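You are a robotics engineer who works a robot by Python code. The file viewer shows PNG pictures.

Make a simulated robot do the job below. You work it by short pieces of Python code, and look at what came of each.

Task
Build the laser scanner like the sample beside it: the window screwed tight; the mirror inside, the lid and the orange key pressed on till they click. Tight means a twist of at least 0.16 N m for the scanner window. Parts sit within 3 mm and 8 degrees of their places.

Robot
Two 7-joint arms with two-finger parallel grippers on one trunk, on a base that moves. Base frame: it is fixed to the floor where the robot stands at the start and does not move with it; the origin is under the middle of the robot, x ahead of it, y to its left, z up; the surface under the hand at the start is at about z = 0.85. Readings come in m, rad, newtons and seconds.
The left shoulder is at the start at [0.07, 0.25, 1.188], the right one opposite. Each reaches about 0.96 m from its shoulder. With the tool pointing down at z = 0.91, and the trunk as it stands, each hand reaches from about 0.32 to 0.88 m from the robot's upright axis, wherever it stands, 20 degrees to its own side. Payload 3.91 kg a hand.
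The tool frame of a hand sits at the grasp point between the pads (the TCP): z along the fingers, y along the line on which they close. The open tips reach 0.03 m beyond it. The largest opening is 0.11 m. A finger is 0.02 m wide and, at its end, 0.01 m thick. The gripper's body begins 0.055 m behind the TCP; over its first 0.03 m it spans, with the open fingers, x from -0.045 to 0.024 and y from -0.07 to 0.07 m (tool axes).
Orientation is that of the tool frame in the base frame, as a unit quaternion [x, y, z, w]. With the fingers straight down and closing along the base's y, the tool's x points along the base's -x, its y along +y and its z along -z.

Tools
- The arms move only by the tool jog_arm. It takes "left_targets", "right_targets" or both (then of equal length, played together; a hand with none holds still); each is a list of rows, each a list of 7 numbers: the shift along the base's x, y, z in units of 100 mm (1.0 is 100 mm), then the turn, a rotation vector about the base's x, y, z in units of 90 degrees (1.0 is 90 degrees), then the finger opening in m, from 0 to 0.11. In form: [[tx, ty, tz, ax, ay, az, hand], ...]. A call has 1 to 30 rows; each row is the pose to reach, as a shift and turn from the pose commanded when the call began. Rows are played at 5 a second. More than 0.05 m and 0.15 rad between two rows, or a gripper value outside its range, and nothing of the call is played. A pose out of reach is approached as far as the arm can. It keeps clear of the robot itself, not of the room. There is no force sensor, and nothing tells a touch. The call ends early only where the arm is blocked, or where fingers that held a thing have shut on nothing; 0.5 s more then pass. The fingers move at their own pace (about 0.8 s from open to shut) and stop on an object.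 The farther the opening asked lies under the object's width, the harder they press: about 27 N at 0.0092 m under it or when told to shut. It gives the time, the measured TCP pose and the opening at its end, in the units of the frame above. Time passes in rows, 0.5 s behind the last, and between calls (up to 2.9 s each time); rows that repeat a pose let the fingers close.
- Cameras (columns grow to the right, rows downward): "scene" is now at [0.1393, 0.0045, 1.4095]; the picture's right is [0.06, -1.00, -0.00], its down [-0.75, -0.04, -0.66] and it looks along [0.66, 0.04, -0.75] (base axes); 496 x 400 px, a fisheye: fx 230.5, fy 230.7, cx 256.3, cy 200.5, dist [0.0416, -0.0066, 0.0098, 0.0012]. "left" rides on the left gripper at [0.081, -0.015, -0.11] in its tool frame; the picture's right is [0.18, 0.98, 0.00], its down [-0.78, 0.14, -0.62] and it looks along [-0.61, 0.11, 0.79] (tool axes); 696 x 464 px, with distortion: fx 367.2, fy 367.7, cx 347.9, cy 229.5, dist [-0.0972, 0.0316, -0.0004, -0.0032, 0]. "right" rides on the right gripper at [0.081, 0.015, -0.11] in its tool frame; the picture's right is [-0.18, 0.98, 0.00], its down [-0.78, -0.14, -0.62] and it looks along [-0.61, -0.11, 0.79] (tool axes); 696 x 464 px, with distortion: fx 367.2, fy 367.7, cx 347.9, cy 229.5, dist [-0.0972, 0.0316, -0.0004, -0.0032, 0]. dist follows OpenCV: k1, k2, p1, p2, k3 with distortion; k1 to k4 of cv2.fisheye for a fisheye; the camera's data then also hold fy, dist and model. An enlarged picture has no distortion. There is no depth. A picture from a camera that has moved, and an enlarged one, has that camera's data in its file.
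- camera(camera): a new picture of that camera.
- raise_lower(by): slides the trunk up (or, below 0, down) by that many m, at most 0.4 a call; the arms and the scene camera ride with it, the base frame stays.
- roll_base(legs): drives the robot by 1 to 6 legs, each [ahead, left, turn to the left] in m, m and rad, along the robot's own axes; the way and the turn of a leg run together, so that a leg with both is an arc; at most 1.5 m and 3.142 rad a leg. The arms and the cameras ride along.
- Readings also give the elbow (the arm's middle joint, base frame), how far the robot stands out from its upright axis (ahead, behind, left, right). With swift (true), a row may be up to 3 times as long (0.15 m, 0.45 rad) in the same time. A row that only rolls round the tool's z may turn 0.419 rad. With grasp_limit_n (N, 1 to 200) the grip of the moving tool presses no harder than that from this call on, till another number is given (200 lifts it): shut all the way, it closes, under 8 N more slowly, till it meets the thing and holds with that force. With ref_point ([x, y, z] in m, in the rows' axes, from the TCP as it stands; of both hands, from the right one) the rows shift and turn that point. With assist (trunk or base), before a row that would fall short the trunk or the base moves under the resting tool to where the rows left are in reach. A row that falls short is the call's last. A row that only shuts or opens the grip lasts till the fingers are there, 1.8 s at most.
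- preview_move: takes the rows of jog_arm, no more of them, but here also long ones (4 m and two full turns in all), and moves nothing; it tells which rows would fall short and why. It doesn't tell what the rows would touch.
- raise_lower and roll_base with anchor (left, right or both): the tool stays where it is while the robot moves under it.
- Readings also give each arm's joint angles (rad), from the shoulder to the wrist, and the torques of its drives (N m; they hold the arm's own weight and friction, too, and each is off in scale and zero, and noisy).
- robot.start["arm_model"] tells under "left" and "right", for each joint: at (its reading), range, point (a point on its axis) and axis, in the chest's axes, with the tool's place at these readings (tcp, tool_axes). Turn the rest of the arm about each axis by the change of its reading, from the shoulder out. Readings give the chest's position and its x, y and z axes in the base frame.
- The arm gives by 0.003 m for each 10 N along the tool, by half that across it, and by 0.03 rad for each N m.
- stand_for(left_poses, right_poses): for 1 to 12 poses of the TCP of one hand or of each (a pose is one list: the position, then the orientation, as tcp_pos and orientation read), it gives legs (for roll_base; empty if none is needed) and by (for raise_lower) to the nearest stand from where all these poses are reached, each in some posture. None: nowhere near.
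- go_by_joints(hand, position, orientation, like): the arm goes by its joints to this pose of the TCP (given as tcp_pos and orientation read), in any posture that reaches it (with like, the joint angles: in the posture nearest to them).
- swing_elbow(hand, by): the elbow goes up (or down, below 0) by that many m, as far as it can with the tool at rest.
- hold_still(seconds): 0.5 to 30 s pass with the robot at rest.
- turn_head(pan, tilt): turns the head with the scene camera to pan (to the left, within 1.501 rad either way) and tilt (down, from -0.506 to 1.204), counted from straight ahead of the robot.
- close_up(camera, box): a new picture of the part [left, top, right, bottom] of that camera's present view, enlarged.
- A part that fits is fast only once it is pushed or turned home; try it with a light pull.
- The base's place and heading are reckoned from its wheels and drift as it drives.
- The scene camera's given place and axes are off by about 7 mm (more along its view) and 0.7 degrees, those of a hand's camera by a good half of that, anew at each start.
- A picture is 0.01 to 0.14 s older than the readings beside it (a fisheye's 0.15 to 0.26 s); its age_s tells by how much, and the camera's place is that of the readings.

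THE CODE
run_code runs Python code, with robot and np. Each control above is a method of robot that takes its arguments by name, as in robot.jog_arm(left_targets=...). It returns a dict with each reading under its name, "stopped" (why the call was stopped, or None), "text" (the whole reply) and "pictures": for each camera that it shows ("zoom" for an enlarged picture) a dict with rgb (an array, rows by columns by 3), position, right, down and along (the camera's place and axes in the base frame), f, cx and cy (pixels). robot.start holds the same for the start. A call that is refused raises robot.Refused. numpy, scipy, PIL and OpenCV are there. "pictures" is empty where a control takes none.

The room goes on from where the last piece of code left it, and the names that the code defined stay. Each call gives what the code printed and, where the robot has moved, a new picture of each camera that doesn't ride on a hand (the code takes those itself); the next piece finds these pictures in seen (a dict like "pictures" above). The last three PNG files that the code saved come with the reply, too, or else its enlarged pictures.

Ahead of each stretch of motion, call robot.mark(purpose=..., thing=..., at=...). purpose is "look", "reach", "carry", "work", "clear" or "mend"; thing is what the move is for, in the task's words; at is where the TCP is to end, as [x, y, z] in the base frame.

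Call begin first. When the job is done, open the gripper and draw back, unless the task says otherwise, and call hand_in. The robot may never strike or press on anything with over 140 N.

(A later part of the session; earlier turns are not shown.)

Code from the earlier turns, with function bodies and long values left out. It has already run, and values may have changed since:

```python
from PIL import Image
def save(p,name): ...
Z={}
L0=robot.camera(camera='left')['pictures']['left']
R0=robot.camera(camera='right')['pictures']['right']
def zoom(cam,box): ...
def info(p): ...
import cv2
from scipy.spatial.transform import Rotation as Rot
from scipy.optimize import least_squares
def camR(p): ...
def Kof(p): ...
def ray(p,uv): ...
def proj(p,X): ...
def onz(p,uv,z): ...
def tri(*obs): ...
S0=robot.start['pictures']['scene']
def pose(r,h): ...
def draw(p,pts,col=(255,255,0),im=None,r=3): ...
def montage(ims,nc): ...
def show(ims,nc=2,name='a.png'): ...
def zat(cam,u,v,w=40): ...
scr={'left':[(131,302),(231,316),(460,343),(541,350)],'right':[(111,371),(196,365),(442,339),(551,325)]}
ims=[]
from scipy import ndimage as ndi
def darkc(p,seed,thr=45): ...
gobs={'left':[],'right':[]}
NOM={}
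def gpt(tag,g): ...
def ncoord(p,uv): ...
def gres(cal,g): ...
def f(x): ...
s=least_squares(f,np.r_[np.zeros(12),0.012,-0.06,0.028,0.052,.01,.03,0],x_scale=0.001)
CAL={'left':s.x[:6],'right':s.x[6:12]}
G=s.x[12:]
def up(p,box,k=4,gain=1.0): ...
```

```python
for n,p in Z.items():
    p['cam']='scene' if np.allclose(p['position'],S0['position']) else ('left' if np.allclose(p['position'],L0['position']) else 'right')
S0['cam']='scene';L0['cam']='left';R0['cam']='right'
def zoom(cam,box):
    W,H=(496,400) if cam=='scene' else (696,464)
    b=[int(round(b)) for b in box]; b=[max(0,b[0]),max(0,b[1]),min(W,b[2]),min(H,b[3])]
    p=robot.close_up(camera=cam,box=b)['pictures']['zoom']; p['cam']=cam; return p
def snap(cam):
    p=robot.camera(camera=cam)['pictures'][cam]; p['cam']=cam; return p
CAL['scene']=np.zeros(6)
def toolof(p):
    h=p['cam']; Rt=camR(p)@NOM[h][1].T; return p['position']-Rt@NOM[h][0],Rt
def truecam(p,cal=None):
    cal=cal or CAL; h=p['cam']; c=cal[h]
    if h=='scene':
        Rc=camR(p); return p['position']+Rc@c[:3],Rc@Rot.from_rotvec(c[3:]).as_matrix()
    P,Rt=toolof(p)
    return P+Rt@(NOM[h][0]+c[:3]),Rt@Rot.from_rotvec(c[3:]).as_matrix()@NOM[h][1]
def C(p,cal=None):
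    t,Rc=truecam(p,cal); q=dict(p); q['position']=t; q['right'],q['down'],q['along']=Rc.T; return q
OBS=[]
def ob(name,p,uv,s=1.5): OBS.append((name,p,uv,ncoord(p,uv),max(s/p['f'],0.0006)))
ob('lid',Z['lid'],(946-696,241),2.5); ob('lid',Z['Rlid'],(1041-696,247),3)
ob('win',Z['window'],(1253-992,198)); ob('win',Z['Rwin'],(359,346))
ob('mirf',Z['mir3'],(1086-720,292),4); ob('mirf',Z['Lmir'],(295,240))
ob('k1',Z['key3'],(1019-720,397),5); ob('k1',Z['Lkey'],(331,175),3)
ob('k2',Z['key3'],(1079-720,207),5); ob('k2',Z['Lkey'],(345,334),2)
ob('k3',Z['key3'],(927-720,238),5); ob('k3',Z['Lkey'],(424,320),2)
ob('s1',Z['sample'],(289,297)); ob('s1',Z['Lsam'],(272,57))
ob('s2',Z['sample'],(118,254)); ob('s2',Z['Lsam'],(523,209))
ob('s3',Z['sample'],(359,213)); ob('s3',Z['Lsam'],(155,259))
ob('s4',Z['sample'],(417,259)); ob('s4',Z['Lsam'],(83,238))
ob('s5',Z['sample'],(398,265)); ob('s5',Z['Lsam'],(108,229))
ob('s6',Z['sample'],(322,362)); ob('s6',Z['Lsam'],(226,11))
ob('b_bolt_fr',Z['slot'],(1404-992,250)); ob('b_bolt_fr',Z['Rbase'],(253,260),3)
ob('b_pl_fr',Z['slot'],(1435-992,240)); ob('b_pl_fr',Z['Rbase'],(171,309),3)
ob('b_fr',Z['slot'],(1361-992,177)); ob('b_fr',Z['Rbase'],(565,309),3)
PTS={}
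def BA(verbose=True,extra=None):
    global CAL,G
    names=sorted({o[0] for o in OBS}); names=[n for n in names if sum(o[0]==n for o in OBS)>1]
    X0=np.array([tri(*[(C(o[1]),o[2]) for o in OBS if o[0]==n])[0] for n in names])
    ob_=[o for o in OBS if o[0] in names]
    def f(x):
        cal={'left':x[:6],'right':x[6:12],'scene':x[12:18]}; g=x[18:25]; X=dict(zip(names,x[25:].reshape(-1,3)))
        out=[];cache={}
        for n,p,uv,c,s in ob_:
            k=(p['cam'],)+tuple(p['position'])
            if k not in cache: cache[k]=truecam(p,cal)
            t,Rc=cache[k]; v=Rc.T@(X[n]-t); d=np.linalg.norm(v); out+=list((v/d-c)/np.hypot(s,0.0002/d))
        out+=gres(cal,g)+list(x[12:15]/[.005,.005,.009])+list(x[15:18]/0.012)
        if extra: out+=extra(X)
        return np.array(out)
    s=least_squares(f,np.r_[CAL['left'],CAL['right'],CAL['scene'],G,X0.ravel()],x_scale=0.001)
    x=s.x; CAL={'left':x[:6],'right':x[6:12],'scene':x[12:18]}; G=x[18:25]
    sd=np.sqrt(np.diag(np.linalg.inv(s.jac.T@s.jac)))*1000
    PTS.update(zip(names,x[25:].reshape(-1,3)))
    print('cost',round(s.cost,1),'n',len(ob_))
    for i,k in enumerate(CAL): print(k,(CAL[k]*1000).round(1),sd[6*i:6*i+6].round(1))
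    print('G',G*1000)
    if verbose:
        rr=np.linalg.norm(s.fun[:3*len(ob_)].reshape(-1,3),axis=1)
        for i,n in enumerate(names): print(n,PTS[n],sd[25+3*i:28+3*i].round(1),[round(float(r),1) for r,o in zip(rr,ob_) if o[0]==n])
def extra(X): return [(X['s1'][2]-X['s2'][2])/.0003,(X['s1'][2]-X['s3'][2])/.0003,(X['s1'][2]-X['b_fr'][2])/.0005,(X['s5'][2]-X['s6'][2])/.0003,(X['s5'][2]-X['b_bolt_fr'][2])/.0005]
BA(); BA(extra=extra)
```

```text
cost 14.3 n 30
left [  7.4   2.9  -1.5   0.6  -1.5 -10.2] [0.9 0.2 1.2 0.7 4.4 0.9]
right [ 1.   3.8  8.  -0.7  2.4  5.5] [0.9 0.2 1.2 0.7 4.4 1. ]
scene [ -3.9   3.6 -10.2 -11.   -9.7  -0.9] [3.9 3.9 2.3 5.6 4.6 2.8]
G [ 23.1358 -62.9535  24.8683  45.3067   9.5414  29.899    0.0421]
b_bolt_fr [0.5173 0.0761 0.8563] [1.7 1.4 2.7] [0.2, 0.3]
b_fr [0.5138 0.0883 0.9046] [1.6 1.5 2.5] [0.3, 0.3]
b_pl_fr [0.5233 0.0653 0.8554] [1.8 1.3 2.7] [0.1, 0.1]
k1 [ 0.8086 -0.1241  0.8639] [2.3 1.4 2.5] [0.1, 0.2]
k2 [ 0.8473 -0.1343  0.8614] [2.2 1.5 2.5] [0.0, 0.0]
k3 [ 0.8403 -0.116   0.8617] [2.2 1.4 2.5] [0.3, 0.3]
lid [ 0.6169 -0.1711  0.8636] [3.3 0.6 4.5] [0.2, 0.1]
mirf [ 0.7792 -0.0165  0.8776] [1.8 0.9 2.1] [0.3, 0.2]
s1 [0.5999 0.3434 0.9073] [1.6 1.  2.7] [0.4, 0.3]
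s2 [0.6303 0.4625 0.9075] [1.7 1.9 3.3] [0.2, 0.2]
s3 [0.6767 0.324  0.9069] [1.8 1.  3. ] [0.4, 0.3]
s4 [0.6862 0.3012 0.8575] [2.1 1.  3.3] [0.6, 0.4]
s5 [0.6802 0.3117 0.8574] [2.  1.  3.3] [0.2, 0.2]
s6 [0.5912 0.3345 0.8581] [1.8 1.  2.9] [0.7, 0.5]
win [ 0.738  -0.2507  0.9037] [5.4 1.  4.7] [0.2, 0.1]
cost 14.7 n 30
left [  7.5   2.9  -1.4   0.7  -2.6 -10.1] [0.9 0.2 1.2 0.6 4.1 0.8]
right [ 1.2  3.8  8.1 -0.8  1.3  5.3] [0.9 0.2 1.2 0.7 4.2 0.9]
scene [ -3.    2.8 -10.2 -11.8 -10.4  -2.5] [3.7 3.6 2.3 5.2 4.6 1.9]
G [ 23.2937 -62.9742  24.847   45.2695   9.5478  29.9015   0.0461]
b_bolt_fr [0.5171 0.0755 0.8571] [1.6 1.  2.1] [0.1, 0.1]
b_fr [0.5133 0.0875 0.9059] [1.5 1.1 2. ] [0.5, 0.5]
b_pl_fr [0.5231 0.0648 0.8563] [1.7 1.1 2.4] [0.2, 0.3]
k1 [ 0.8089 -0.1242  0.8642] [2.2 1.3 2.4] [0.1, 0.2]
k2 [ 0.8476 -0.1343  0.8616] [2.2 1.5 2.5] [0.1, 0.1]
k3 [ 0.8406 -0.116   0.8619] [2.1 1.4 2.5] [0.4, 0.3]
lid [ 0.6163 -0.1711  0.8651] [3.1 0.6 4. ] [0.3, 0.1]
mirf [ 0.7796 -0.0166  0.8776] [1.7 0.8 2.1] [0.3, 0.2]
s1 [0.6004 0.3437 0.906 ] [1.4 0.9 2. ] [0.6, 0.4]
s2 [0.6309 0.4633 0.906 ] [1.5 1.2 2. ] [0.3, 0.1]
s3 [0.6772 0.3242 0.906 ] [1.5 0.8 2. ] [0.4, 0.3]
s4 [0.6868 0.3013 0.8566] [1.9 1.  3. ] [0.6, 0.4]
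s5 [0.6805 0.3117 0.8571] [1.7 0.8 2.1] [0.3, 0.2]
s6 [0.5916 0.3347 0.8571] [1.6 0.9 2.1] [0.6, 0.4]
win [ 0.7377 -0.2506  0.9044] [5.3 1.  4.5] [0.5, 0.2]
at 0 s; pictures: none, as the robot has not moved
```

```python
def circ(c,r,n=72):
    a=np.linspace(0,2*np.pi,n+1); return np.array(c)+np.c_[r*np.cos(a),r*np.sin(a),0*a]
def lines(p,curves,col=(255,255,0),im=None):
    im=np.ascontiguousarray(p['rgb']).copy() if im is None else im; q=C(p)
    for c in curves:
        uv=np.clip(proj(q,np.array(c)),-20000,20000); cv2.polylines(im,[(uv*16).round().astype(np.int32)],False,col,1,cv2.LINE_AA,4)
    return im
def cres(p,uvs,c,r,nrm=(0,0,1)):
    q=C(p); out=[]; nrm=np.array(nrm,float); c=np.array(c)
    for uv in uvs:
        o,d=ray(q,uv); X=o+d*((c-o)@nrm)/(d@nrm); out.append((np.linalg.norm((X-c)[:2])-r)*1000)
    return out
def sh(pts,dx,dy=0): return [(u-dx,v-dy) for u,v in pts]
mface=[(Z['Lmir'],[(219,252),(228,215),(250,194),(303,178),(345,189),(371,228),(360,265),(325,294),(281,303),(238,287)]),(Z['mir3'],sh([(1140,178),(1182,220),(1170,290),(1115,370),(1035,407),(990,365),(1000,295),(1060,215)],720))]
mtop=[(Z['Lmir'],[(251,185),(262,162),(297,150),(340,162),(378,197),(396,240),(388,271),(360,287)]),(Z['mir3'],sh([(953,370),(975,425),(1070,458),(1160,440),(1200,380),(1180,335)],720))]
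mbot=[(Z['Lmir'],[(312,129),(340,124),(385,141),(419,175),(433,210),(427,236)]),(Z['mir3'],sh([(950,495),(990,547),(1070,568),(1150,550),(1192,505)],720))]
def fm(x):
    cx,cy,z0,z1,z2,rh,rc,yaw,sl=x; o=[]
    n=[np.sin(sl)*np.cos(yaw),np.sin(sl)*np.sin(yaw),np.cos(sl)]
    for p,u in mface:o+=cres(p,u,[cx,cy,z2],rc,n)
    for p,u in mtop:o+=cres(p,u,[cx,cy,z1],rh)
    for p,u in mbot:o+=cres(p,u,[cx,cy,z0],rh)
    return o
s=least_squares(fm,[.78,-.017,.85,.865,.878,.014,.01,2.5,.78]); print('mirror',s.x,np.degrees(s.x[-2:]),np.std(s.fun)); MIR=s.x
zt=0.906
bc=[onz(C(Z['base']),uv,zt) for uv in [(160,110),(394,170),(329,309),(79,237)]]; print(np.array(bc))
print('box yaw',np.degrees(np.arctan2(*(bc[0]+bc[1]-bc[2]-bc[3])[1::-1])),np.degrees(np.arctan2(*(bc[0]-bc[1]-bc[2]+bc[3])[1::-1]))-90)
print('slot',np.array([onz(C(Z['slot']),uv,zt) for uv in sh([(1259,221),(1288,229),(1263,281),(1233,272)],992)]))
btop=[(88,350),(130,245),(250,155),(420,122),(560,160),(645,290),(600,430),(480,530),(330,563),(170,515)]
bbot=[(100,490),(180,590),(330,638),(480,610),(610,510),(675,370)]
def fb(x): return cres(Z['pin3'],btop,[x[0],x[1],x[2]],x[3])+cres(Z['pin3'],bbot,[x[0],x[1],zt],x[4])
s=least_squares(fb,[.51,.17,.915,.025,.025]);print('boss',s.x,np.std(s.fun))
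for uv in [(337,233),(366,340)]:
    o,d=ray(C(Z['pin3']),uv); t=((s.x[:2]-o[:2])@d[:2])/(d[:2]@d[:2]); print(o+t*d, 'mm/px',t*(d@Z['pin3']['along'])/Z['pin3']['f']*1000)
BOSS=s.x
# sample mirror
sc=PTS['s1']+(np.r_[BOSS[:2],zt]-bc[2]); print('sample axis',sc)
def mirror_curves(c,yaw):
    _,_,z0,z1,z2,rh,rc,_,sl=MIR; c=np.array(c)
    f=circ(c+[0,0,z2-z0],rc); f[:,2]-=np.tan(sl)*((f[:,0]-c[0])*np.cos(yaw)+(f[:,1]-c[1])*np.sin(yaw))
    return [circ(c,rh),circ(c+[0,0,z1-z0],rh),f]
show([lines(Z['sam3'],mirror_curves([sc[0],sc[1],BOSS[2]],np.radians(a))) for a in (166,76)])
```

```text
mirror [ 0.7798 -0.0166  0.849   0.8654  0.8774  0.014   0.0106  2.16    0.7628] [123.759   43.7071] 0.19231705426326362
[[0.5437 0.2074 0.906 ]
 [0.5138 0.0878 0.906 ]
 [0.4362 0.1072 0.906 ]
 [0.4669 0.2269 0.906 ]]
box yaw -14.148550723067538 -14.221343798734395
slot [[0.4922 0.1198 0.906 ]
 [0.4895 0.1095 0.906 ]
 [0.4681 0.1148 0.906 ]
 [0.471  0.1253 0.906 ]]
boss [0.496  0.1794 0.9148 0.0234 0.0245] 0.2590847901477477
[0.4961 0.1792 0.9289] mm/px 0.08283678033767582
[0.4959 0.1795 0.9142] mm/px 0.08432048531659929
sample axis [0.6603 0.416  0.906 ]
at 0 s; pictures: a.png
```

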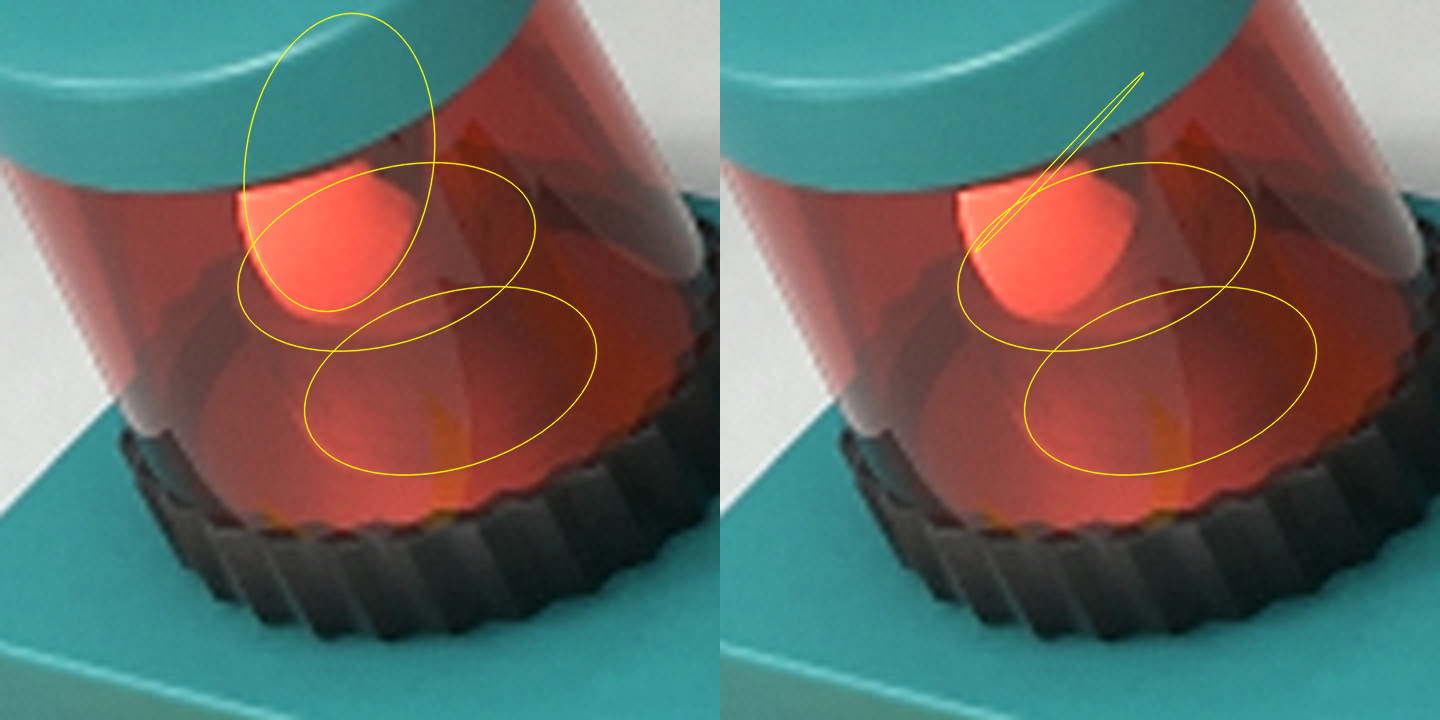

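```python
from scipy.spatial.transform import Slerp
from scipy.special import comb
DOWN=Rot.from_quat([0,1,0,0])
def Rz(d): return Rot.from_euler('z',d,degrees=True)
CMD={h:[pose(robot.start,h)[0],DOWN,0.11] for h in ('left','right')}
LAST=robot.start
def path(h,P,R=None,g=None,via=(),n=None,v=0.04,w=0.12,ease=True,rspan=(0,1),gspan=(0,1),start=None):
    """Bezier path through control points via; returns list of (P,R,g)"""
    P0,R0_,g0=start or CMD[h]; R=R0_ if R is None else R; g=g0 if g is None else g
    cp=np.array([P0]+[np.array(x,float) for x in via]+[np.array(P,float)]); m=len(cp)-1
    t=np.linspace(0,1,400); B=sum(comb(m,k)*(t**k*(1-t)**(m-k))[:,None]*cp[k] for k in range(m+1))
    L=np.r_[0,np.cumsum(np.linalg.norm(np.diff(B,axis=0),axis=1))]; rv=(R*R0_.inv()).as_rotvec()
    pk=1.4 if ease else 1
    if n is None: n=int(max(2,np.ceil(pk*max(L[-1]/v,np.linalg.norm(rv)/w/(rspan[1]-rspan[0])))))
    out=[]
    for i in range(1,n+1):
        u=i/n; s=(0.3*u+0.7*(1-np.cos(np.pi*u))/2) if ease else u
        p=np.array([np.interp(s*L[-1],L,B[:,k]) for k in range(3)]) if L[-1]>1e-9 else cp[-1]
        sr=np.clip((s-rspan[0])/(rspan[1]-rspan[0]),0,1); sg=np.clip((s-gspan[0])/(gspan[1]-gspan[0]),0,1)
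        out.append((p,Rot.from_rotvec(rv*sr)*R0_,g0+(g-g0)*sg))
    return out
def rows_of(h,ps):
    P0,R0_,_=CMD[h]
    return [[float(x) for x in np.r_[(p-P0)*10,(R*R0_.inv()).as_rotvec()/(np.pi/2),np.clip(g,0,.11)]] for p,R,g in ps]
def args_of(left,right):
    a={}
    if left and right:
        n=max(len(left),len(right)); left=left+[left[-1]]*(n-len(left)); right=right+[right[-1]]*(n-len(right))
    if left: a['left_targets']=rows_of('left',left)
    if right: a['right_targets']=rows_of('right',right)
    return a
def preview(left=None,right=None): print(robot.preview_move(**args_of(left,right))['text'])
LOG=[]
def report(r,h):
    P,R=pose(r,h)
    print(h,'t',r['t'],'pos',P,'err mm',((P-CMD[h][0])*1000).round(1),'rot err deg',np.degrees((R*CMD[h][1].inv()).as_rotvec()).round(2),'gap',r[h+'_finger_gap'])
    print('  q',r[h+'_joint angles'],'tau',r[h+'_joint torques'])
def go(left=None,right=None,**kw):
    global LAST
    r=robot.jog_arm(**args_of(left,right),**kw); LAST=r
    for h,ps in (('left',left),('right',right)):
        if ps: CMD[h]=list(ps[-1]); report(r,h)
    LOG.append((r,{h:list(CMD[h]) for h in CMD}))
    if r['stopped']: print('STOPPED',r['stopped']); print(r['text'])
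    return r
def mark(purpose,thing,at): robot.mark(purpose=purpose,thing=thing,at=[float(x) for x in at])
YP=-25
pm=path('left',[MIR[0],MIR[1],0.955],Rz(YP)*DOWN,0.06,via=[[MIR[0]-0.01,MIR[1]+0.02,1.10]])
print(len(pm)); preview(left=pm)
preview(left=[pm[-1],(np.array([MIR[0],MIR[1],0.882]),Rz(YP)*DOWN,.06),(np.array([.496,.179,1.02]),Rz(YP+42)*DOWN,.06),(np.array([.496,.179,.945]),Rz(YP+42)*DOWN,.06)])
```

```text
14
every row is in reach
every row is in reach
at 0 s; pictures: scene
```

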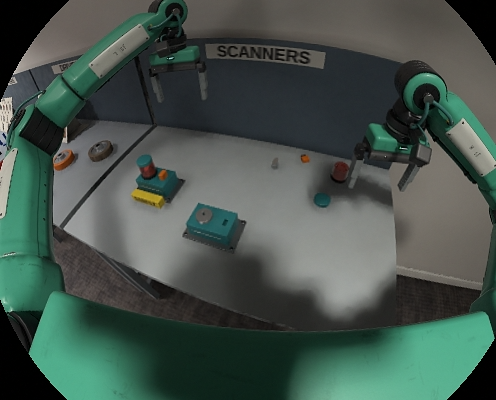

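```python
mark('reach','mirror',[MIR[0],MIR[1],0.882])
r1=go(left=pm)
print(r1['text'])
L1=snap('left'); print(toolof(L1)[0])
def zpt(p,X,w=58):
    u,v=proj(C(p),np.array(X))[0]
    return zoom(p['cam'],[u-w,v-w*(1 if p['cam']=='scene' else 0.66),u+w,v+w*(1 if p['cam']=='scene' else 0.66)])
Z['L1mir']=zpt(L1,[MIR[0],MIR[1],0.868]); Z['L1key']=zpt(L1,[0.825,-0.13,0.86])
show([L1,lines(Z['L1mir'],mirror_curves(MIR[:3],MIR[7])),Z['L1key'],Z['L1mir']])
```

```text
left t 3.3 pos [ 0.7819 -0.0185  0.953 ] err mm [ 2.1 -1.9 -2. ] rot err deg [0.07 0.34 0.04] gap 0.06
  q [1.529, -0.129, -1.635, 0.482, -1.538, 1.508, -2.967] tau [29.63, -0.25, 5.01, -1.09, 0.18, -0.18, 0.37]
t: 3.3
left_tcp_pos: [0.7819, -0.0185, 0.953]
left_orientation: [0.216, 0.976, 0.0, -0.003]
left_finger_gap: 0.06
left_joint angles: [1.529, -0.129, -1.635, 0.482, -1.538, 1.508, -2.967]
left_joint torques: [29.63, -0.25, 5.01, -1.09, 0.18, -0.18, 0.37]
left_elbow: [0.4619, 0.1776, 1.1728]
right_tcp_pos: [0.4505, -0.2194, 1.1304]
right_orientation: [0.0, 1.0, 0.001, -0.001]
right_finger_gap: 0.1099
right_joint angles: [1.438, 0.843, -1.0, 2.157, -1.377, 2.011, -1.81]
right_joint torques: [19.04, 1.92, 7.6, 0.3, -0.07, -0.08, 0.07]
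right_elbow: [0.3488, -0.538, 1.1608]
left joints allow a turn about the tool's z of: [0.0, -5.934]
trunk travel left (down, up): [-0.623, 0.317]
robot x, y, heading: [0.0005, 0.0027, -0.001]
stands out: [0.837, 0.29, 0.315, 0.62]
chest position: [0.005, -0.0015, 1.1891]
chest axes: [[1.0, 0.0, -0.0045], [0.0, 1.0, 0.0014], [0.0045, -0.0014, 1.0]]
head pan, tilt: [0.058, 0.848]
[ 0.7815 -0.016   0.955 ]
at 3 s; pictures: scene, a.png
```

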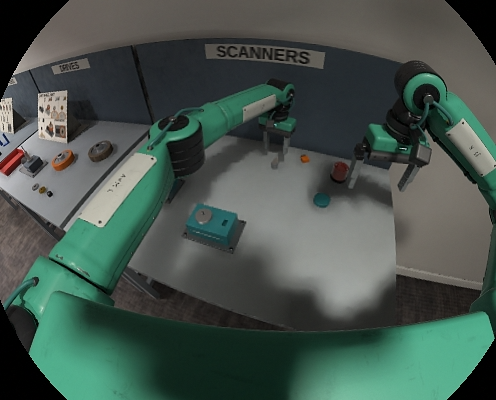

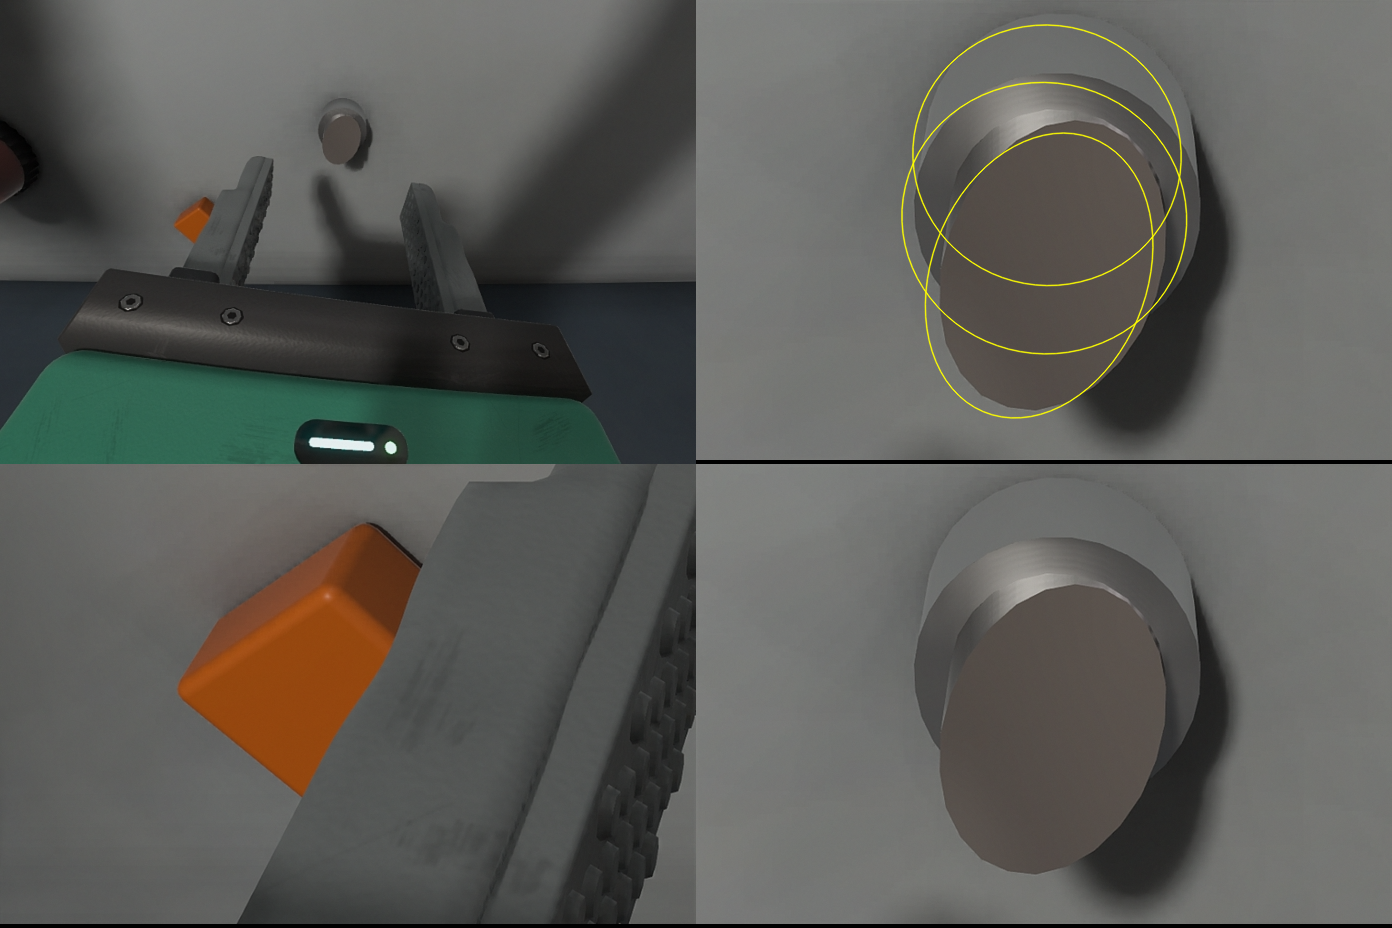

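```python
L1b=snap('left'); print(toolof(L1b)[0],toolof(Z['L1mir'])[0],toolof(Z['L1key'])[0])
def rerr(p): return np.degrees((Rot.from_matrix(toolof(p)[1])*CMD[p['cam']][1].inv()).as_rotvec()).round(2)
print(rerr(L1),rerr(L1b))
r=robot.preview_move(left_targets=[[0,0,-0.73,0,0,0,0.06]]); print(r)
Z['L1mirb']=zpt(L1b,[MIR[0],MIR[1],0.868]); Z['L1keyb']=zpt(L1b,[0.825,-0.13,0.86])
Z['L1f1']=zat('left',265,178,58); Z['L1f2']=zat('left',412,202,58)
show([lines(Z['L1mirb'],mirror_curves(MIR[:3],MIR[7])),Z['L1keyb'],Z['L1f1'],Z['L1f2']])
print(info(seen['scene']))
```

```text
[ 0.7815 -0.016   0.955 ] [ 0.7815 -0.016   0.955 ] [ 0.7815 -0.016   0.955 ]
[0.17 0.29 0.04] [0.17 0.29 0.04]
{'stopped': None, 'text': 'every row is in reach', 'every row is in reach': '', 'pictures': {}}
{'position': array([0.1398, 0.0029, 1.4103]), 'right': array([ 0.057 , -0.9984, -0.0016]), 'down': array([-0.7524, -0.0419, -0.6574]), 'along': array([ 0.6563,  0.0387, -0.7535]), 'f': 230.5, 'cx': 256.3, 'cy': 200.5, 'fy': 230.7, 'dist': array([ 0.0416, -0.0066,  0.0098,  0.0012]), 'model': 'fisheye', 'age_s': 0.237}
at 3 s; pictures: scene, a.png
```

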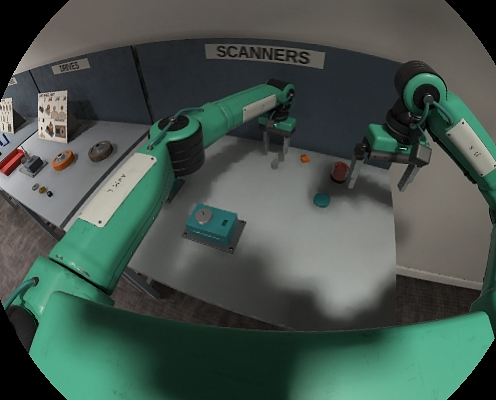

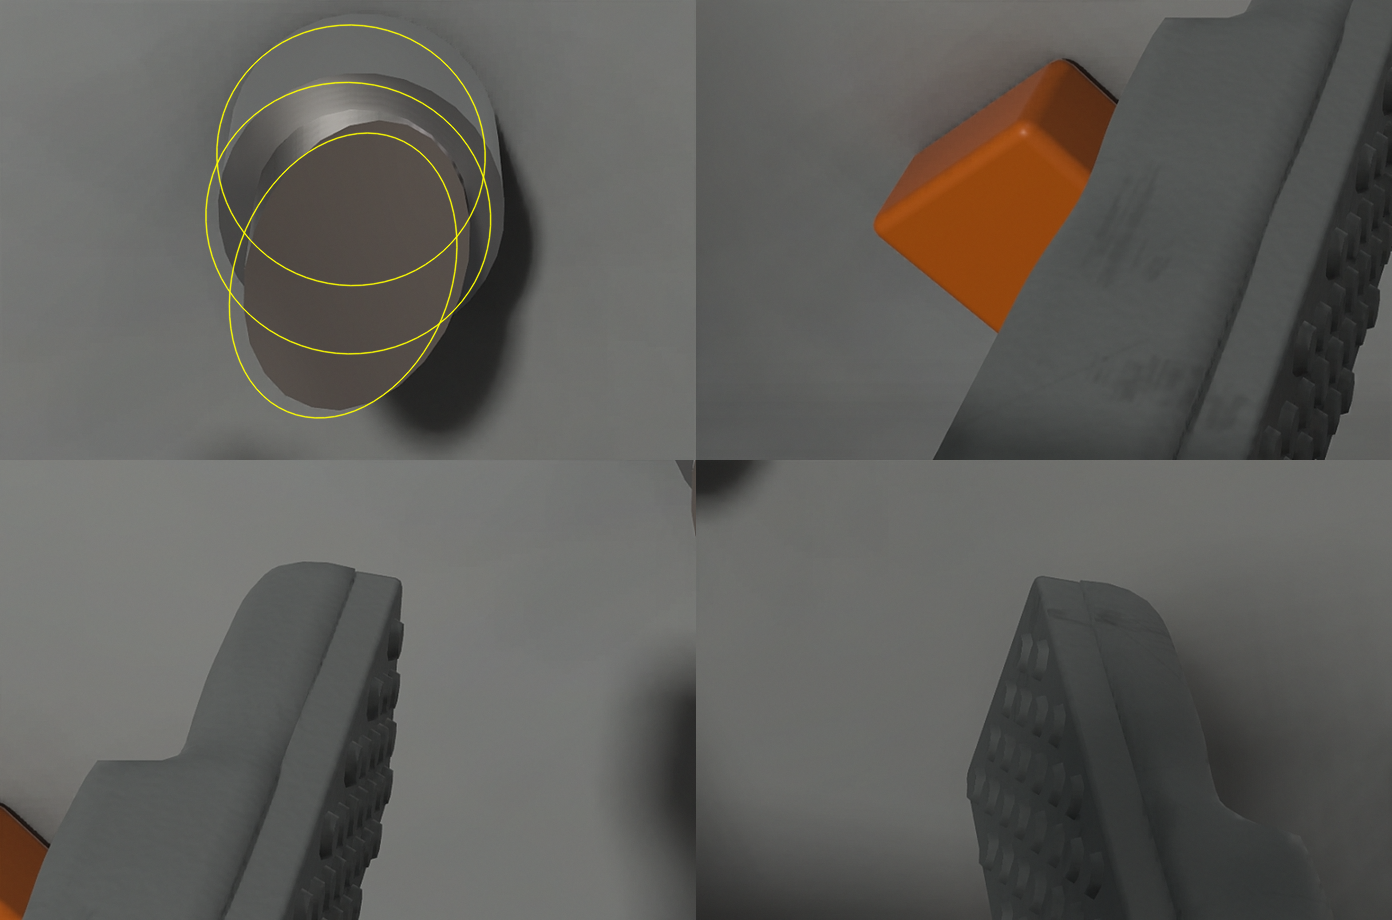

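```python
R1=snap('right'); print(toolof(R1)[0],r1['right_tcp_pos'],R1['position'],R0['position'])
def fk(h,q,r,jac=False):
    m=robot.start['arm_model'][h]; Rr=np.eye(3); t=np.zeros(3); ax=[];pt=[]
    for i in range(7):
        a=Rr@np.array(m['axis'][i]); a/=np.linalg.norm(a); p=Rr@np.array(m['point'][i])+t; ax.append(a);pt.append(p)
        Q=Rot.from_rotvec(a*(q[i]-m['at'][i])).as_matrix(); Rr=Q@Rr; t=Q@(t-p)+p
    P=Rr@np.array(m['tcp'])+t; Rt=Rr@np.array(m['tool_axes']).T
    Cc=np.array(r['chest axes']).T
    if jac: return np.array([np.r_[Cc@np.cross(a,P-p),Cc@a] for a,p in zip(ax,pt)]).T
    return Cc@P+r['chest position'],Cc@Rt
for r in (robot.start,r1):
    for h in ('left','right'): print(h,(fk(h,r[h+'_joint angles'],r)[0]-r[h+'_tcp_pos'])*1000)
a=cv2.cvtColor(R0['rgb'],cv2.COLOR_RGB2GRAY).astype(np.float32); b=cv2.cvtColor(R1['rgb'],cv2.COLOR_RGB2GRAY).astype(np.float32)
for X,box in (('lid',(165,225,380,440)),('b_bolt_fr',(40,110,610,690))):
    w=np.eye(2,3,dtype=np.float32); _,w=cv2.findTransformECC(a[box[0]:box[1],box[2]:box[3]],b[box[0]:box[1],box[2]:box[3]],w,cv2.MOTION_TRANSLATION)
    print(w[:,2],proj(C(R1),PTS[X])-proj(C(R0),PTS[X]))
S1=snap('scene'); Z['S1']=zpt(S1,[MIR[0],MIR[1],0.9],15)
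def finger_curves(P,R,gap):
    out=[]
    for s in(-1,1):
        y=s*gap/2; out.append(P+R.apply([[.0095,y,-.02],[.0095,y,.03],[-.0095,y,.03],[-.0095,y,-.02]]))
    return out
q=up(Z['S1'],[0,0,496,496],2)
show([lines(q,mirror_curves(MIR[:3],MIR[7])+finger_curves(*pose(r1,'left'),.06))],1)
```

```text
[ 0.4508 -0.2179  1.1303] [0.4505, -0.2194, 1.1304] [ 0.3689 -0.204   1.2425] [ 0.369  -0.2042  1.2426]
left [-4.6839 -0.3458  4.2979]
right [-3.8397 -0.5334  3.4949]
left [-4.4049  0.7767  5.3761]
right [-4.6153 -0.4119  3.3905]
[ 0.7606 -0.1236] [[-0.8019  0.679 ]]
[ 0.6244 -0.2537] [[-1.3403  0.7066]]
at 3 s; pictures: a.png
```

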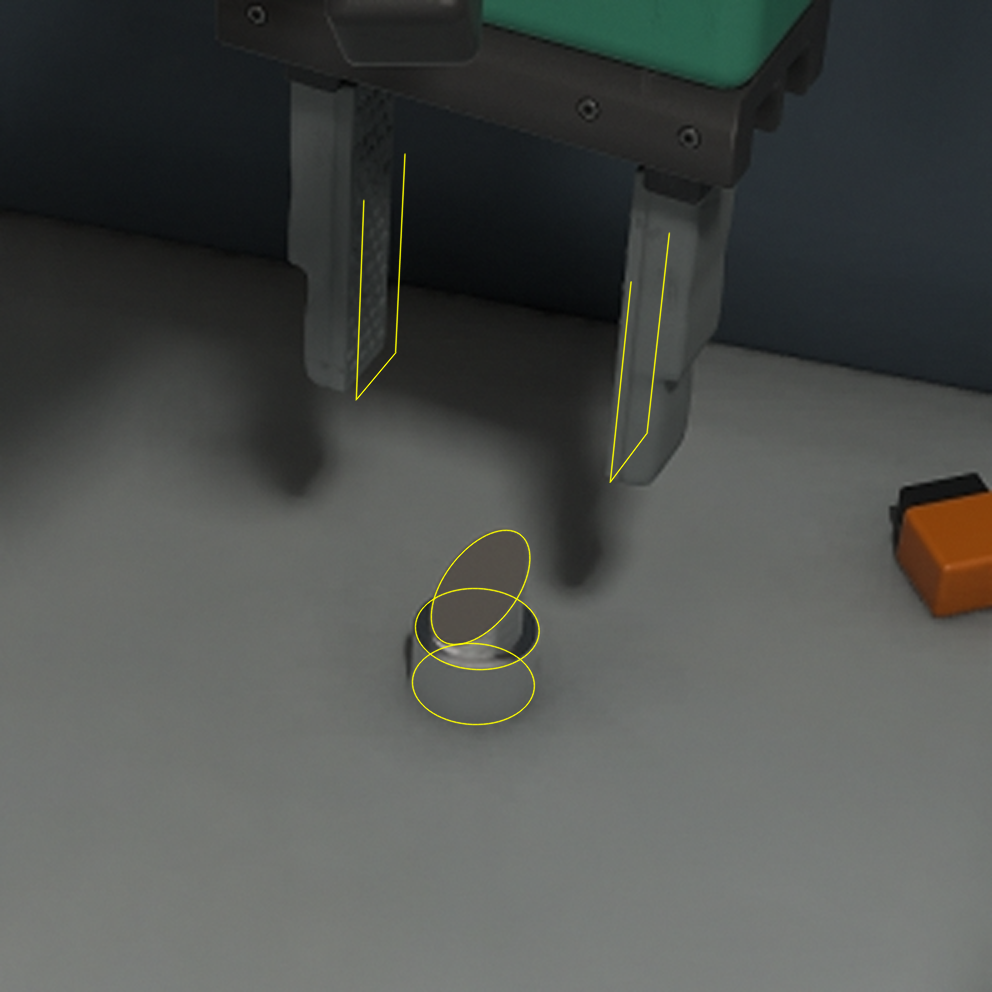

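```python
VIEW={}
def vkey(p): return (p['cam'],)+tuple(np.round(p['position'],4))+tuple(np.round(p['along'],4))
_truecam=truecam
def truecam(p,cal=None,view=None):
    t,Rc=_truecam(p,cal); d=(VIEW if view is None else view).get(vkey(p))
    if d is None: return t,Rc
    c=t if p['cam']=='scene' else toolof(p)[0]; Q=Rot.from_rotvec(d[3:]).as_matrix()
    return c+d[:3]+Q@(t-c),Q@Rc
def truetool(p):
    P,Rt=toolof(p); d=VIEW.get(vkey(p),np.zeros(6)); return P+d[:3],Rot.from_rotvec(d[3:])*Rot.from_matrix(Rt)
TOBS=[]  # (picture, uv, hand picture at the same rest, point in tool frame)
def BA(verbose=True,extra=None):
    global CAL,G,VIEW
    names=sorted({o[0] for o in OBS}); names=[n for n in names if sum(o[0]==n for o in OBS)>1]
    X0=np.array([tri(*[(C(o[1]),o[2]) for o in OBS if o[0]==n])[0] for n in names])
    ob_=[o for o in OBS if o[0] in names]; vs=sorted({vkey(o[1]) for o in ob_}|{vkey(o[0]) for o in TOBS}|{vkey(o[2]) for o in TOBS}); nX=25+3*len(names)
    ks=[vkey(o[1]) for o in ob_]; tn=[ncoord(o[0],o[1]) for o in TOBS]
    def f(x):
        cal={'left':x[:6],'right':x[6:12],'scene':x[12:18]}; g=x[18:25]; X=dict(zip(names,x[25:nX].reshape(-1,3))); V=dict(zip(vs,x[nX:].reshape(-1,6)))
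        out=[];cache={}
        for k,(n,p,uv,c,s) in zip(ks,ob_):
            if k not in cache: cache[k]=truecam(p,cal,V)
            t,Rc=cache[k]; v=Rc.T@(X[n]-t); d=np.linalg.norm(v); out+=list((v/d-c)/np.hypot(s,0.0002/d))
        for c,(p,uv,hp,x_) in zip(tn,TOBS):
            t,Rc=truecam(p,cal,V); P,Rt=toolof(hp); dv=V[vkey(hp)]
            v=Rc.T@(P+dv[:3]+Rot.from_rotvec(dv[3:]).apply(Rt@x_)-t); out+=list((v/np.linalg.norm(v)-c)/0.0008)
        out+=gres(cal,g)+list(x[12:15]/[.005,.005,.009])+list(x[15:18]/0.012)
        for k,d in V.items(): out+=list(d[:3]/0.0006)+list(d[3:]/(0.0007 if k[0]=='scene' else 0.002))
        if extra: out+=extra(X)
        return np.array(out)
    s=least_squares(f,np.r_[CAL['left'],CAL['right'],CAL['scene'],G,X0.ravel(),np.concatenate([VIEW.get(k,np.zeros(6)) for k in vs])],x_scale=0.001,max_nfev=6)
    x=s.x; CAL={'left':x[:6],'right':x[6:12],'scene':x[12:18]}; G=x[18:25]; VIEW=dict(zip(vs,x[nX:].reshape(-1,6)))
    sd=np.sqrt(np.diag(np.linalg.inv(s.jac.T@s.jac)))*1000
    PTS.update(zip(names,x[25:nX].reshape(-1,3)))
    print('cost',round(s.cost,1),'n',len(ob_))
    for i,k in enumerate(CAL): print(k,(CAL[k]*1000).round(1),sd[6*i:6*i+6].round(1))
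    print('G',G*1000)
    rr=np.linalg.norm(s.fun[:3*len(ob_)].reshape(-1,3),axis=1)
    for i,n in enumerate(names):
        if verbose is True or (verbose and n.startswith(verbose)): print(n,PTS[n],sd[25+3*i:28+3*i].round(1),[round(float(r),1) for r,o in zip(rr,ob_) if o[0]==n])
    for k in vs: print(k[0],np.array(k[1:4]),(VIEW[k]*1000).round(1))
GN={}
def gres(cal,g):
    out=[]
    for h in gobs:
        t=NOM[h][0]+cal[h][:3]; Rc=Rot.from_rotvec(cal[h][3:]).as_matrix()@NOM[h][1]
        for i,(p,uv,tag) in enumerate(gobs[h]):
            if (h,i) not in GN: GN[h,i]=ncoord(p,uv)
            v=Rc.T@(gpt(tag,g)-t); v/=np.linalg.norm(v)
            out+=list((v-GN[h,i])/(0.0003 if tag[0]=='s' else 0.001))
        out+=list(cal[h][:3]/0.005)+list(cal[h][3:]/0.007)
    return out+[(g[4]-.01)/.0005,(g[5]-.03)/.0005,g[6]/.0005]
gobs['left']+=[(Z['L1f1'],(403,118),('f',1,-1,.06)),(Z['L1f2'],(1037-696,115),('f',1,1,.06)),(Z['L1f2'],(966-696,316),('f',-1,1,.06))]
ob('mirf',Z['L1mir'],(357,260),3); ob('k1',Z['L1key'],(326,134),5)
TOBS.append((q,(346,392),L1,np.array([.0095,.03,.03])))
BA(extra=extra)
p=Z['L1mir']
mface.append((p,[(380,120),(430,137),(462,190),(468,260),(445,332),(398,389),(340,410),(288,391),(252,338),(245,272),(268,198),(318,140)]))
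mtop.append((p,[(218,205),(232,148),(290,92),(360,73),(430,90),(485,140),(504,205),(492,265),(238,278)]))
mbot.append((p,[(260,60),(305,26),(362,13),(420,26),(465,60)]))
s=least_squares(fm,MIR); print('mirror',s.x,np.degrees(s.x[-2:]),np.std(s.fun)); MIR=s.x
print('tool',truetool(L1)[0],'cmd',CMD['left'][0])
```

```text
cost 14.3 n 32
left [  8.3   2.8  -2.7   0.8  -2.2 -10. ] [0.6 0.2 0.8 0.7 3.  0.9]
right [ 1.9  3.9  6.8 -0.8  1.9  5.2] [0.5 0.2 0.8 0.7 3.1 1. ]
scene [ -2.8   3.7 -10.2 -10.4 -11.3  -3.1] [3.6 3.7 2.2 4.9 4.6 2.5]
G [ 23.3868 -63.7395  25.1097  45.7485   9.6374  30.0009   0.5974]
b_bolt_fr [0.5163 0.0761 0.8583] [1.5 1.1 2.1] [0.2, 0.2]
b_fr [0.5124 0.0881 0.907 ] [1.4 1.2 2. ] [0.4, 0.5]
b_pl_fr [0.5223 0.0654 0.8574] [1.6 1.1 2.5] [0.1, 0.2]
k1 [ 0.8075 -0.1228  0.8661] [1.5 1.3 2.1] [0.4, 0.4, 0.6]
k2 [ 0.8453 -0.1326  0.8639] [1.8 1.4 2.3] [0.0, 0.0]
k3 [ 0.8383 -0.1144  0.8642] [1.8 1.3 2.3] [0.3, 0.3]
lid [ 0.6168 -0.1704  0.8646] [3.1 0.9 3.9] [0.4, 0.3]
mirf [ 0.7774 -0.0152  0.88  ] [1.1 0.7 1.8] [0.6, 0.3, 0.6]
s1 [0.5994 0.3441 0.907 ] [1.1 1.2 2. ] [0.5, 0.4]
s2 [0.6299 0.4638 0.907 ] [1.3 1.7 2. ] [0.2, 0.1]
s3 [0.6762 0.3246 0.907 ] [1.3 1.2 2. ] [0.3, 0.2]
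s4 [0.6857 0.3017 0.858 ] [1.6 1.2 3. ] [0.5, 0.4]
s5 [0.6794 0.3121 0.8582] [1.4 1.2 2.1] [0.3, 0.2]
s6 [0.5905 0.3351 0.8582] [1.2 1.2 2.1] [0.5, 0.4]
win [ 0.7401 -0.2504  0.903 ] [5.7 1.5 4.6] [0.4, 0.2]
left [0.5829 0.2171 1.3151] [-0.   0.1 -0.2  1.2  0.5 -0.2]
left [0.704  0.0029 1.0645] [ 0.  -0.3  0.1 -0.1  0.1 -0.3]
right [ 0.369  -0.2042  1.2426] [ 0.   0.1  0.2  0.1 -0.7  0.9]
scene [0.1393 0.0045 1.4095] [-0.   0.2  0.1  0.1 -0.   0.2]
scene [0.1398 0.0029 1.4103] [-0.  -0.2 -0.1 -0.1  0.1 -0.2]
mirror [ 0.778  -0.0153  0.8512  0.8676  0.8794  0.0139  0.0105  2.1851  0.7615] [125.1983  43.6292] 0.2516507438140072
tool [ 0.7815 -0.0162  0.9551] cmd [ 0.7798 -0.0166  0.955 ]
at 3 s; pictures: none, as the robot has not moved
```

```python
mark('reach','mirror',[0.777,-0.0155,0.884])
r2=go(left=path('left',[0.777,-0.0155,0.884],g=0.044,n=6))
L2=snap('left'); print(toolof(L2)[0],rerr(L2))
Z['L2mir']=zpt(L2,[MIR[0],MIR[1],0.872],85)
show([L2,lines(Z['L2mir'],mirror_curves(MIR[:3],MIR[7]))])
```

```text
left t 5.5 pos [ 0.7798 -0.0162  0.883 ] err mm [ 2.8 -0.7 -1. ] rot err deg [-0.04  0.36  0.04] gap 0.0428
  q [1.433, -0.154, -1.66, 0.419, -1.562, 1.417, -2.998] tau [29.15, -2.55, 5.06, -0.35, 0.07, -0.14, 0.22]
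[ 0.7807 -0.0163  0.8831] [-0.08  0.22  0.03]
at 6 s; pictures: scene, a.png
```

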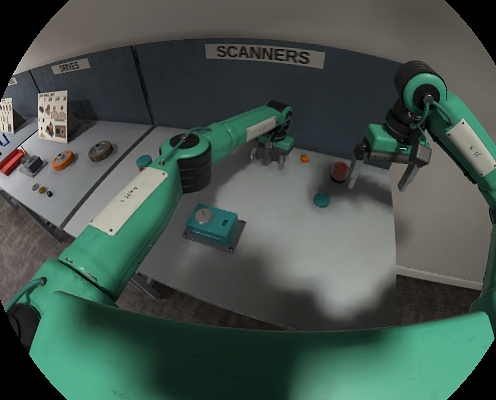

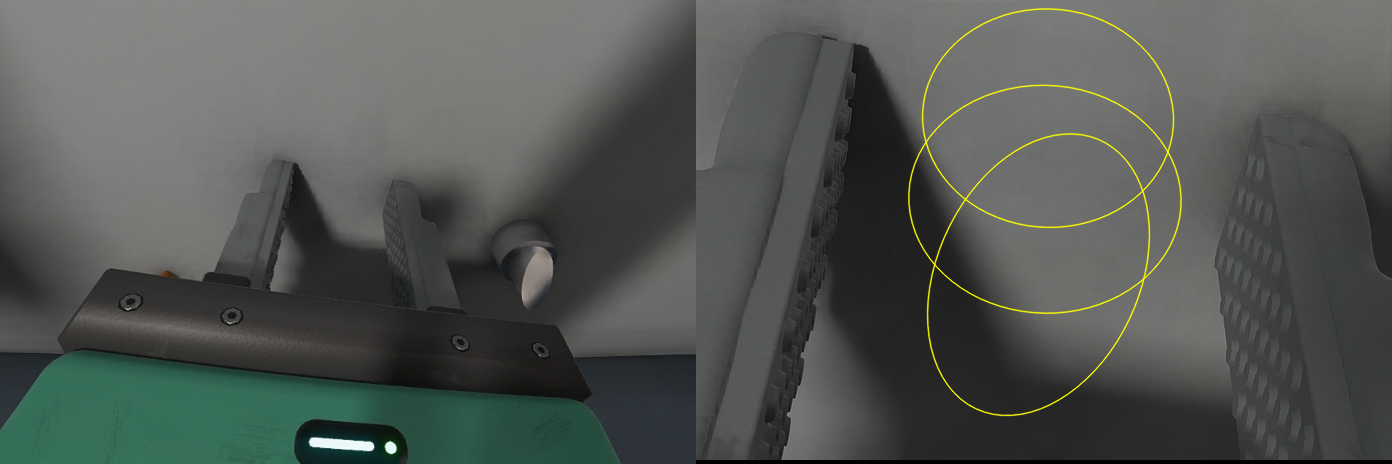

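```python
print(r2['text'])
L2b=snap('left'); Z['L2m']=zat('left',527,262,75)
S2=snap('scene'); Z['S2']=zoom('scene',[235,135,315,185])
show([L2b,Z['L2m'],Z['S2']])
print(onz(C(L2b),(520,242),0.851))
print(np.array(rows_of('left',path('left',[0.777,-0.0155,0.884],g=0.044,n=6,start=LOG[0][1]['left']))))
```

```text
t: 5.5
left_tcp_pos: [0.7798, -0.0162, 0.883]
left_orientation: [0.216, 0.976, -0.001, -0.003]
left_finger_gap: 0.0428
left_joint angles: [1.433, -0.154, -1.66, 0.419, -1.562, 1.417, -2.998]
left_joint torques: [29.15, -2.55, 5.06, -0.35, 0.07, -0.14, 0.22]
left_elbow: [0.458, 0.1728, 1.1325]
right_tcp_pos: [0.4506, -0.2195, 1.1303]
right_orientation: [0.0, 1.0, 0.001, -0.001]
right_finger_gap: 0.1099
right_joint angles: [1.438, 0.843, -1.0, 2.157, -1.377, 2.011, -1.81]
right_joint torques: [19.47, 2.4, 7.44, -0.2, -0.05, -0.08, 0.05]
right_elbow: [0.3488, -0.538, 1.1608]
left joints allow a turn about the tool's z of: [0.0, -5.934]
trunk travel left (down, up): [-0.623, 0.317]
robot x, y, heading: [0.0005, 0.0027, -0.001]
stands out: [0.834, 0.29, 0.316, 0.62]
chest position: [0.0049, -0.0015, 1.1891]
chest axes: [[1.0, 0.0, -0.0045], [0.0, 1.0, 0.0014], [0.0045, -0.0014, 1.0]]
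head pan, tilt: [0.058, 0.848]
[0.8352 0.0664 0.851 ]
[[ 0.0251 -0.0095  0.6412  0.      0.      0.      0.0584]
 [ 0.0201 -0.0076  0.5147  0.      0.      0.      0.0556]
 [ 0.0139 -0.0053  0.355   0.      0.      0.      0.052 ]
 [ 0.0076 -0.0029  0.1952  0.      0.      0.      0.0484]
 [ 0.0027 -0.001   0.0688  0.      0.      0.      0.0456]
 [ 0.      0.      0.      0.      0.      0.      0.044 ]]
at 6 s; pictures: a.png
```

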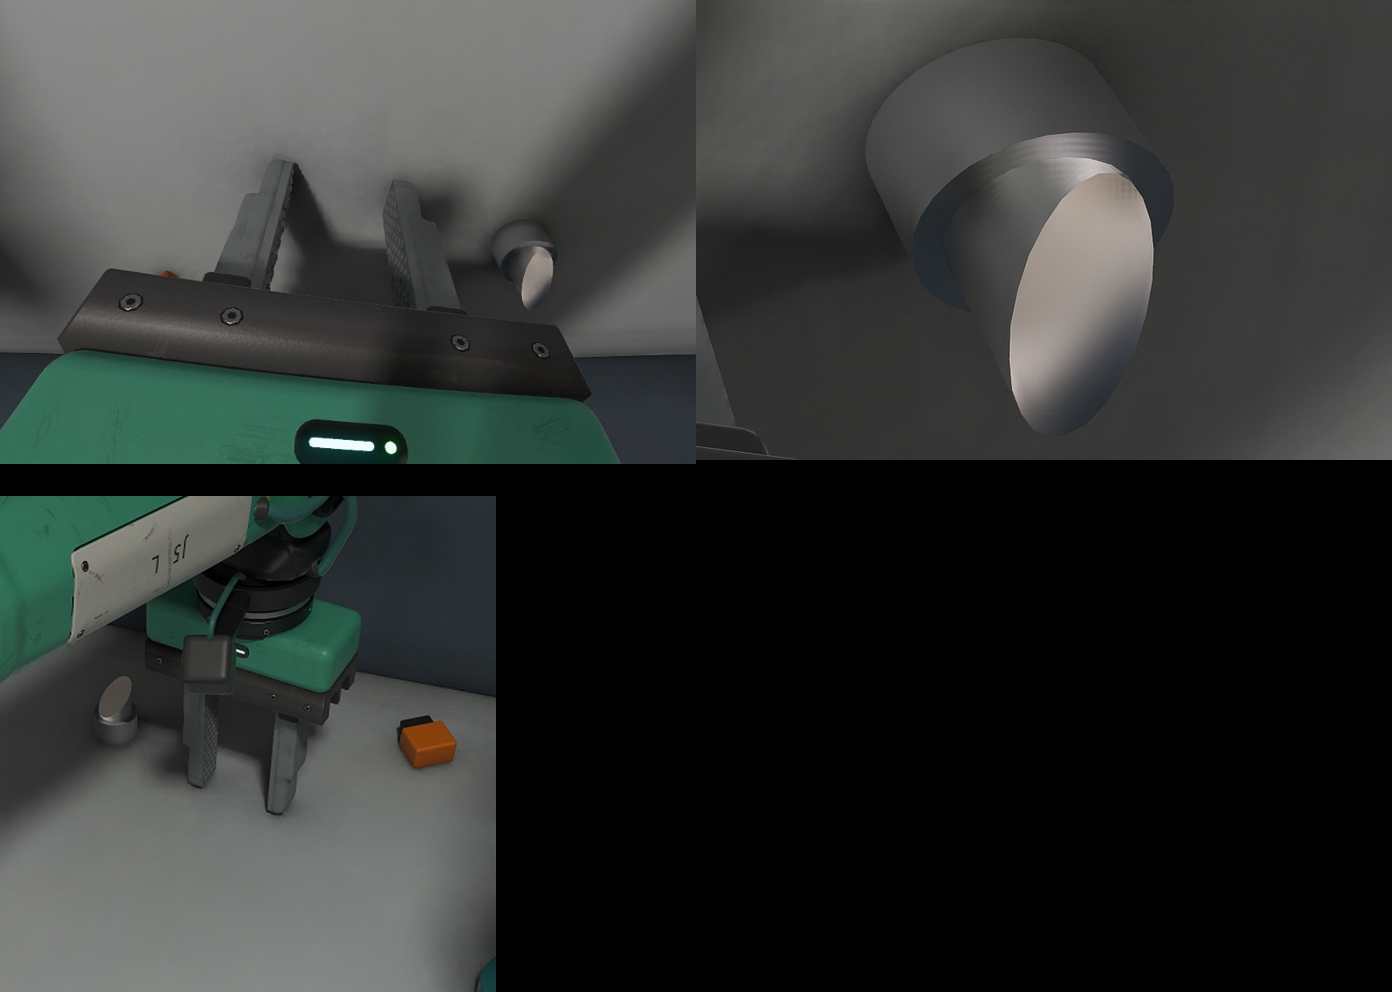

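```python
MIR_old=MIR.copy()
p=Z['L2m']
Z['S2m']=up(zpt(S2,[.835,.066,.868],13),[158,158,338,338],4,1.8)
mface=[(p,sh([(1111,173),(1140,190),(1153,255),(1142,340),(1105,408),(1054,435),(1020,412),(1010,345),(1030,255),(1070,195)],696))]
mtop=[(p,sh([(912,255),(925,215),(985,162),(1075,133),(1145,147),(1174,195),(1165,232),(935,297)],696))]
mbot=[(p,sh([(866,150),(885,100),(940,58),(1020,38),(1075,50)],696))]
def fm2(x):
    y=MIR_old.copy(); y[:2]=x[:2]; y[2:5]+=x[2]; y[7]=x[3]; return fm(y)+[x[2]/0.005]
s=least_squares(fm2,[.835,.066,0,2.18]); print(s.x,np.degrees(s.x[3]),np.std(s.fun))
MIR=MIR_old.copy(); MIR[:2]=s.x[:2]; MIR[2:5]+=s.x[2]; MIR[7]=s.x[3]
show([lines(p,mirror_curves(MIR[:3],MIR[7])),lines(Z['S2m'],mirror_curves(MIR[:3],MIR[7]))])
def Rtool(yaw,tilt=0): return Rz(yaw)*Rot.from_euler('y',-tilt,degrees=True)*DOWN
for tilt in (0,6,12,16):
    R=Rtool(-15,tilt); P=np.array([MIR[0],MIR[1],0.861])-R.apply([0,0,0.025]); print(tilt,P,R.apply([0,0,1]))
    preview(left=[(CMD['left'][0]+[0,0,.06],CMD['left'][1],.06),(P+[0,0,.06],R,.06),(P,R,.06)])
print('wall',[onz(C(Z['parts']),uv,0.851) for uv in [(0,88),(440,168)]])
print('table',[onz(C(S0),uv,0.851) for uv in [(62,228),(160,283),(290,326),(395,300),(392,175)]])
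```

```text
[ 0.8341  0.0648 -0.0001  2.1792] 124.86016481813603 0.2539544140850227
0 [0.8341 0.0648 0.886 ] [ 0.  0. -1.]
left hand would fall short: row 2, 3 (row 2: joint 7 at its end (1 is at the shoulder); short by 0.06 m and 0.105 rad; no clear posture reaches the last pose from here; it does with the base 0.1 m ahead and 0.0 to the left; it does with the tool turned by [-0.14, -0.506, 0.0] rad about the base axes; with assist the robot looks for a place from which the rows are in reach)
6 [0.8315 0.0654 0.8859] [ 0.101  -0.0271 -0.9945]
every row is in reach
12 [0.829  0.0661 0.8855] [ 0.2008 -0.0538 -0.9781]
every row is in reach
16 [0.8274 0.0665 0.885 ] [ 0.2662 -0.0713 -0.9613]
every row is in reach
wall [array([0.9417, 0.0498, 0.851 ]), array([ 0.8487, -0.326 ,  0.851 ])]
table [array([0.4345, 0.7465, 0.851 ]), array([0.3075, 0.2792, 0.851 ]), array([ 0.2292, -0.0616,  0.851 ]), array([ 0.2859, -0.3482,  0.851 ]), array([ 0.7774, -0.4898,  0.851 ])]
at 6 s; pictures: scene, a.png
```

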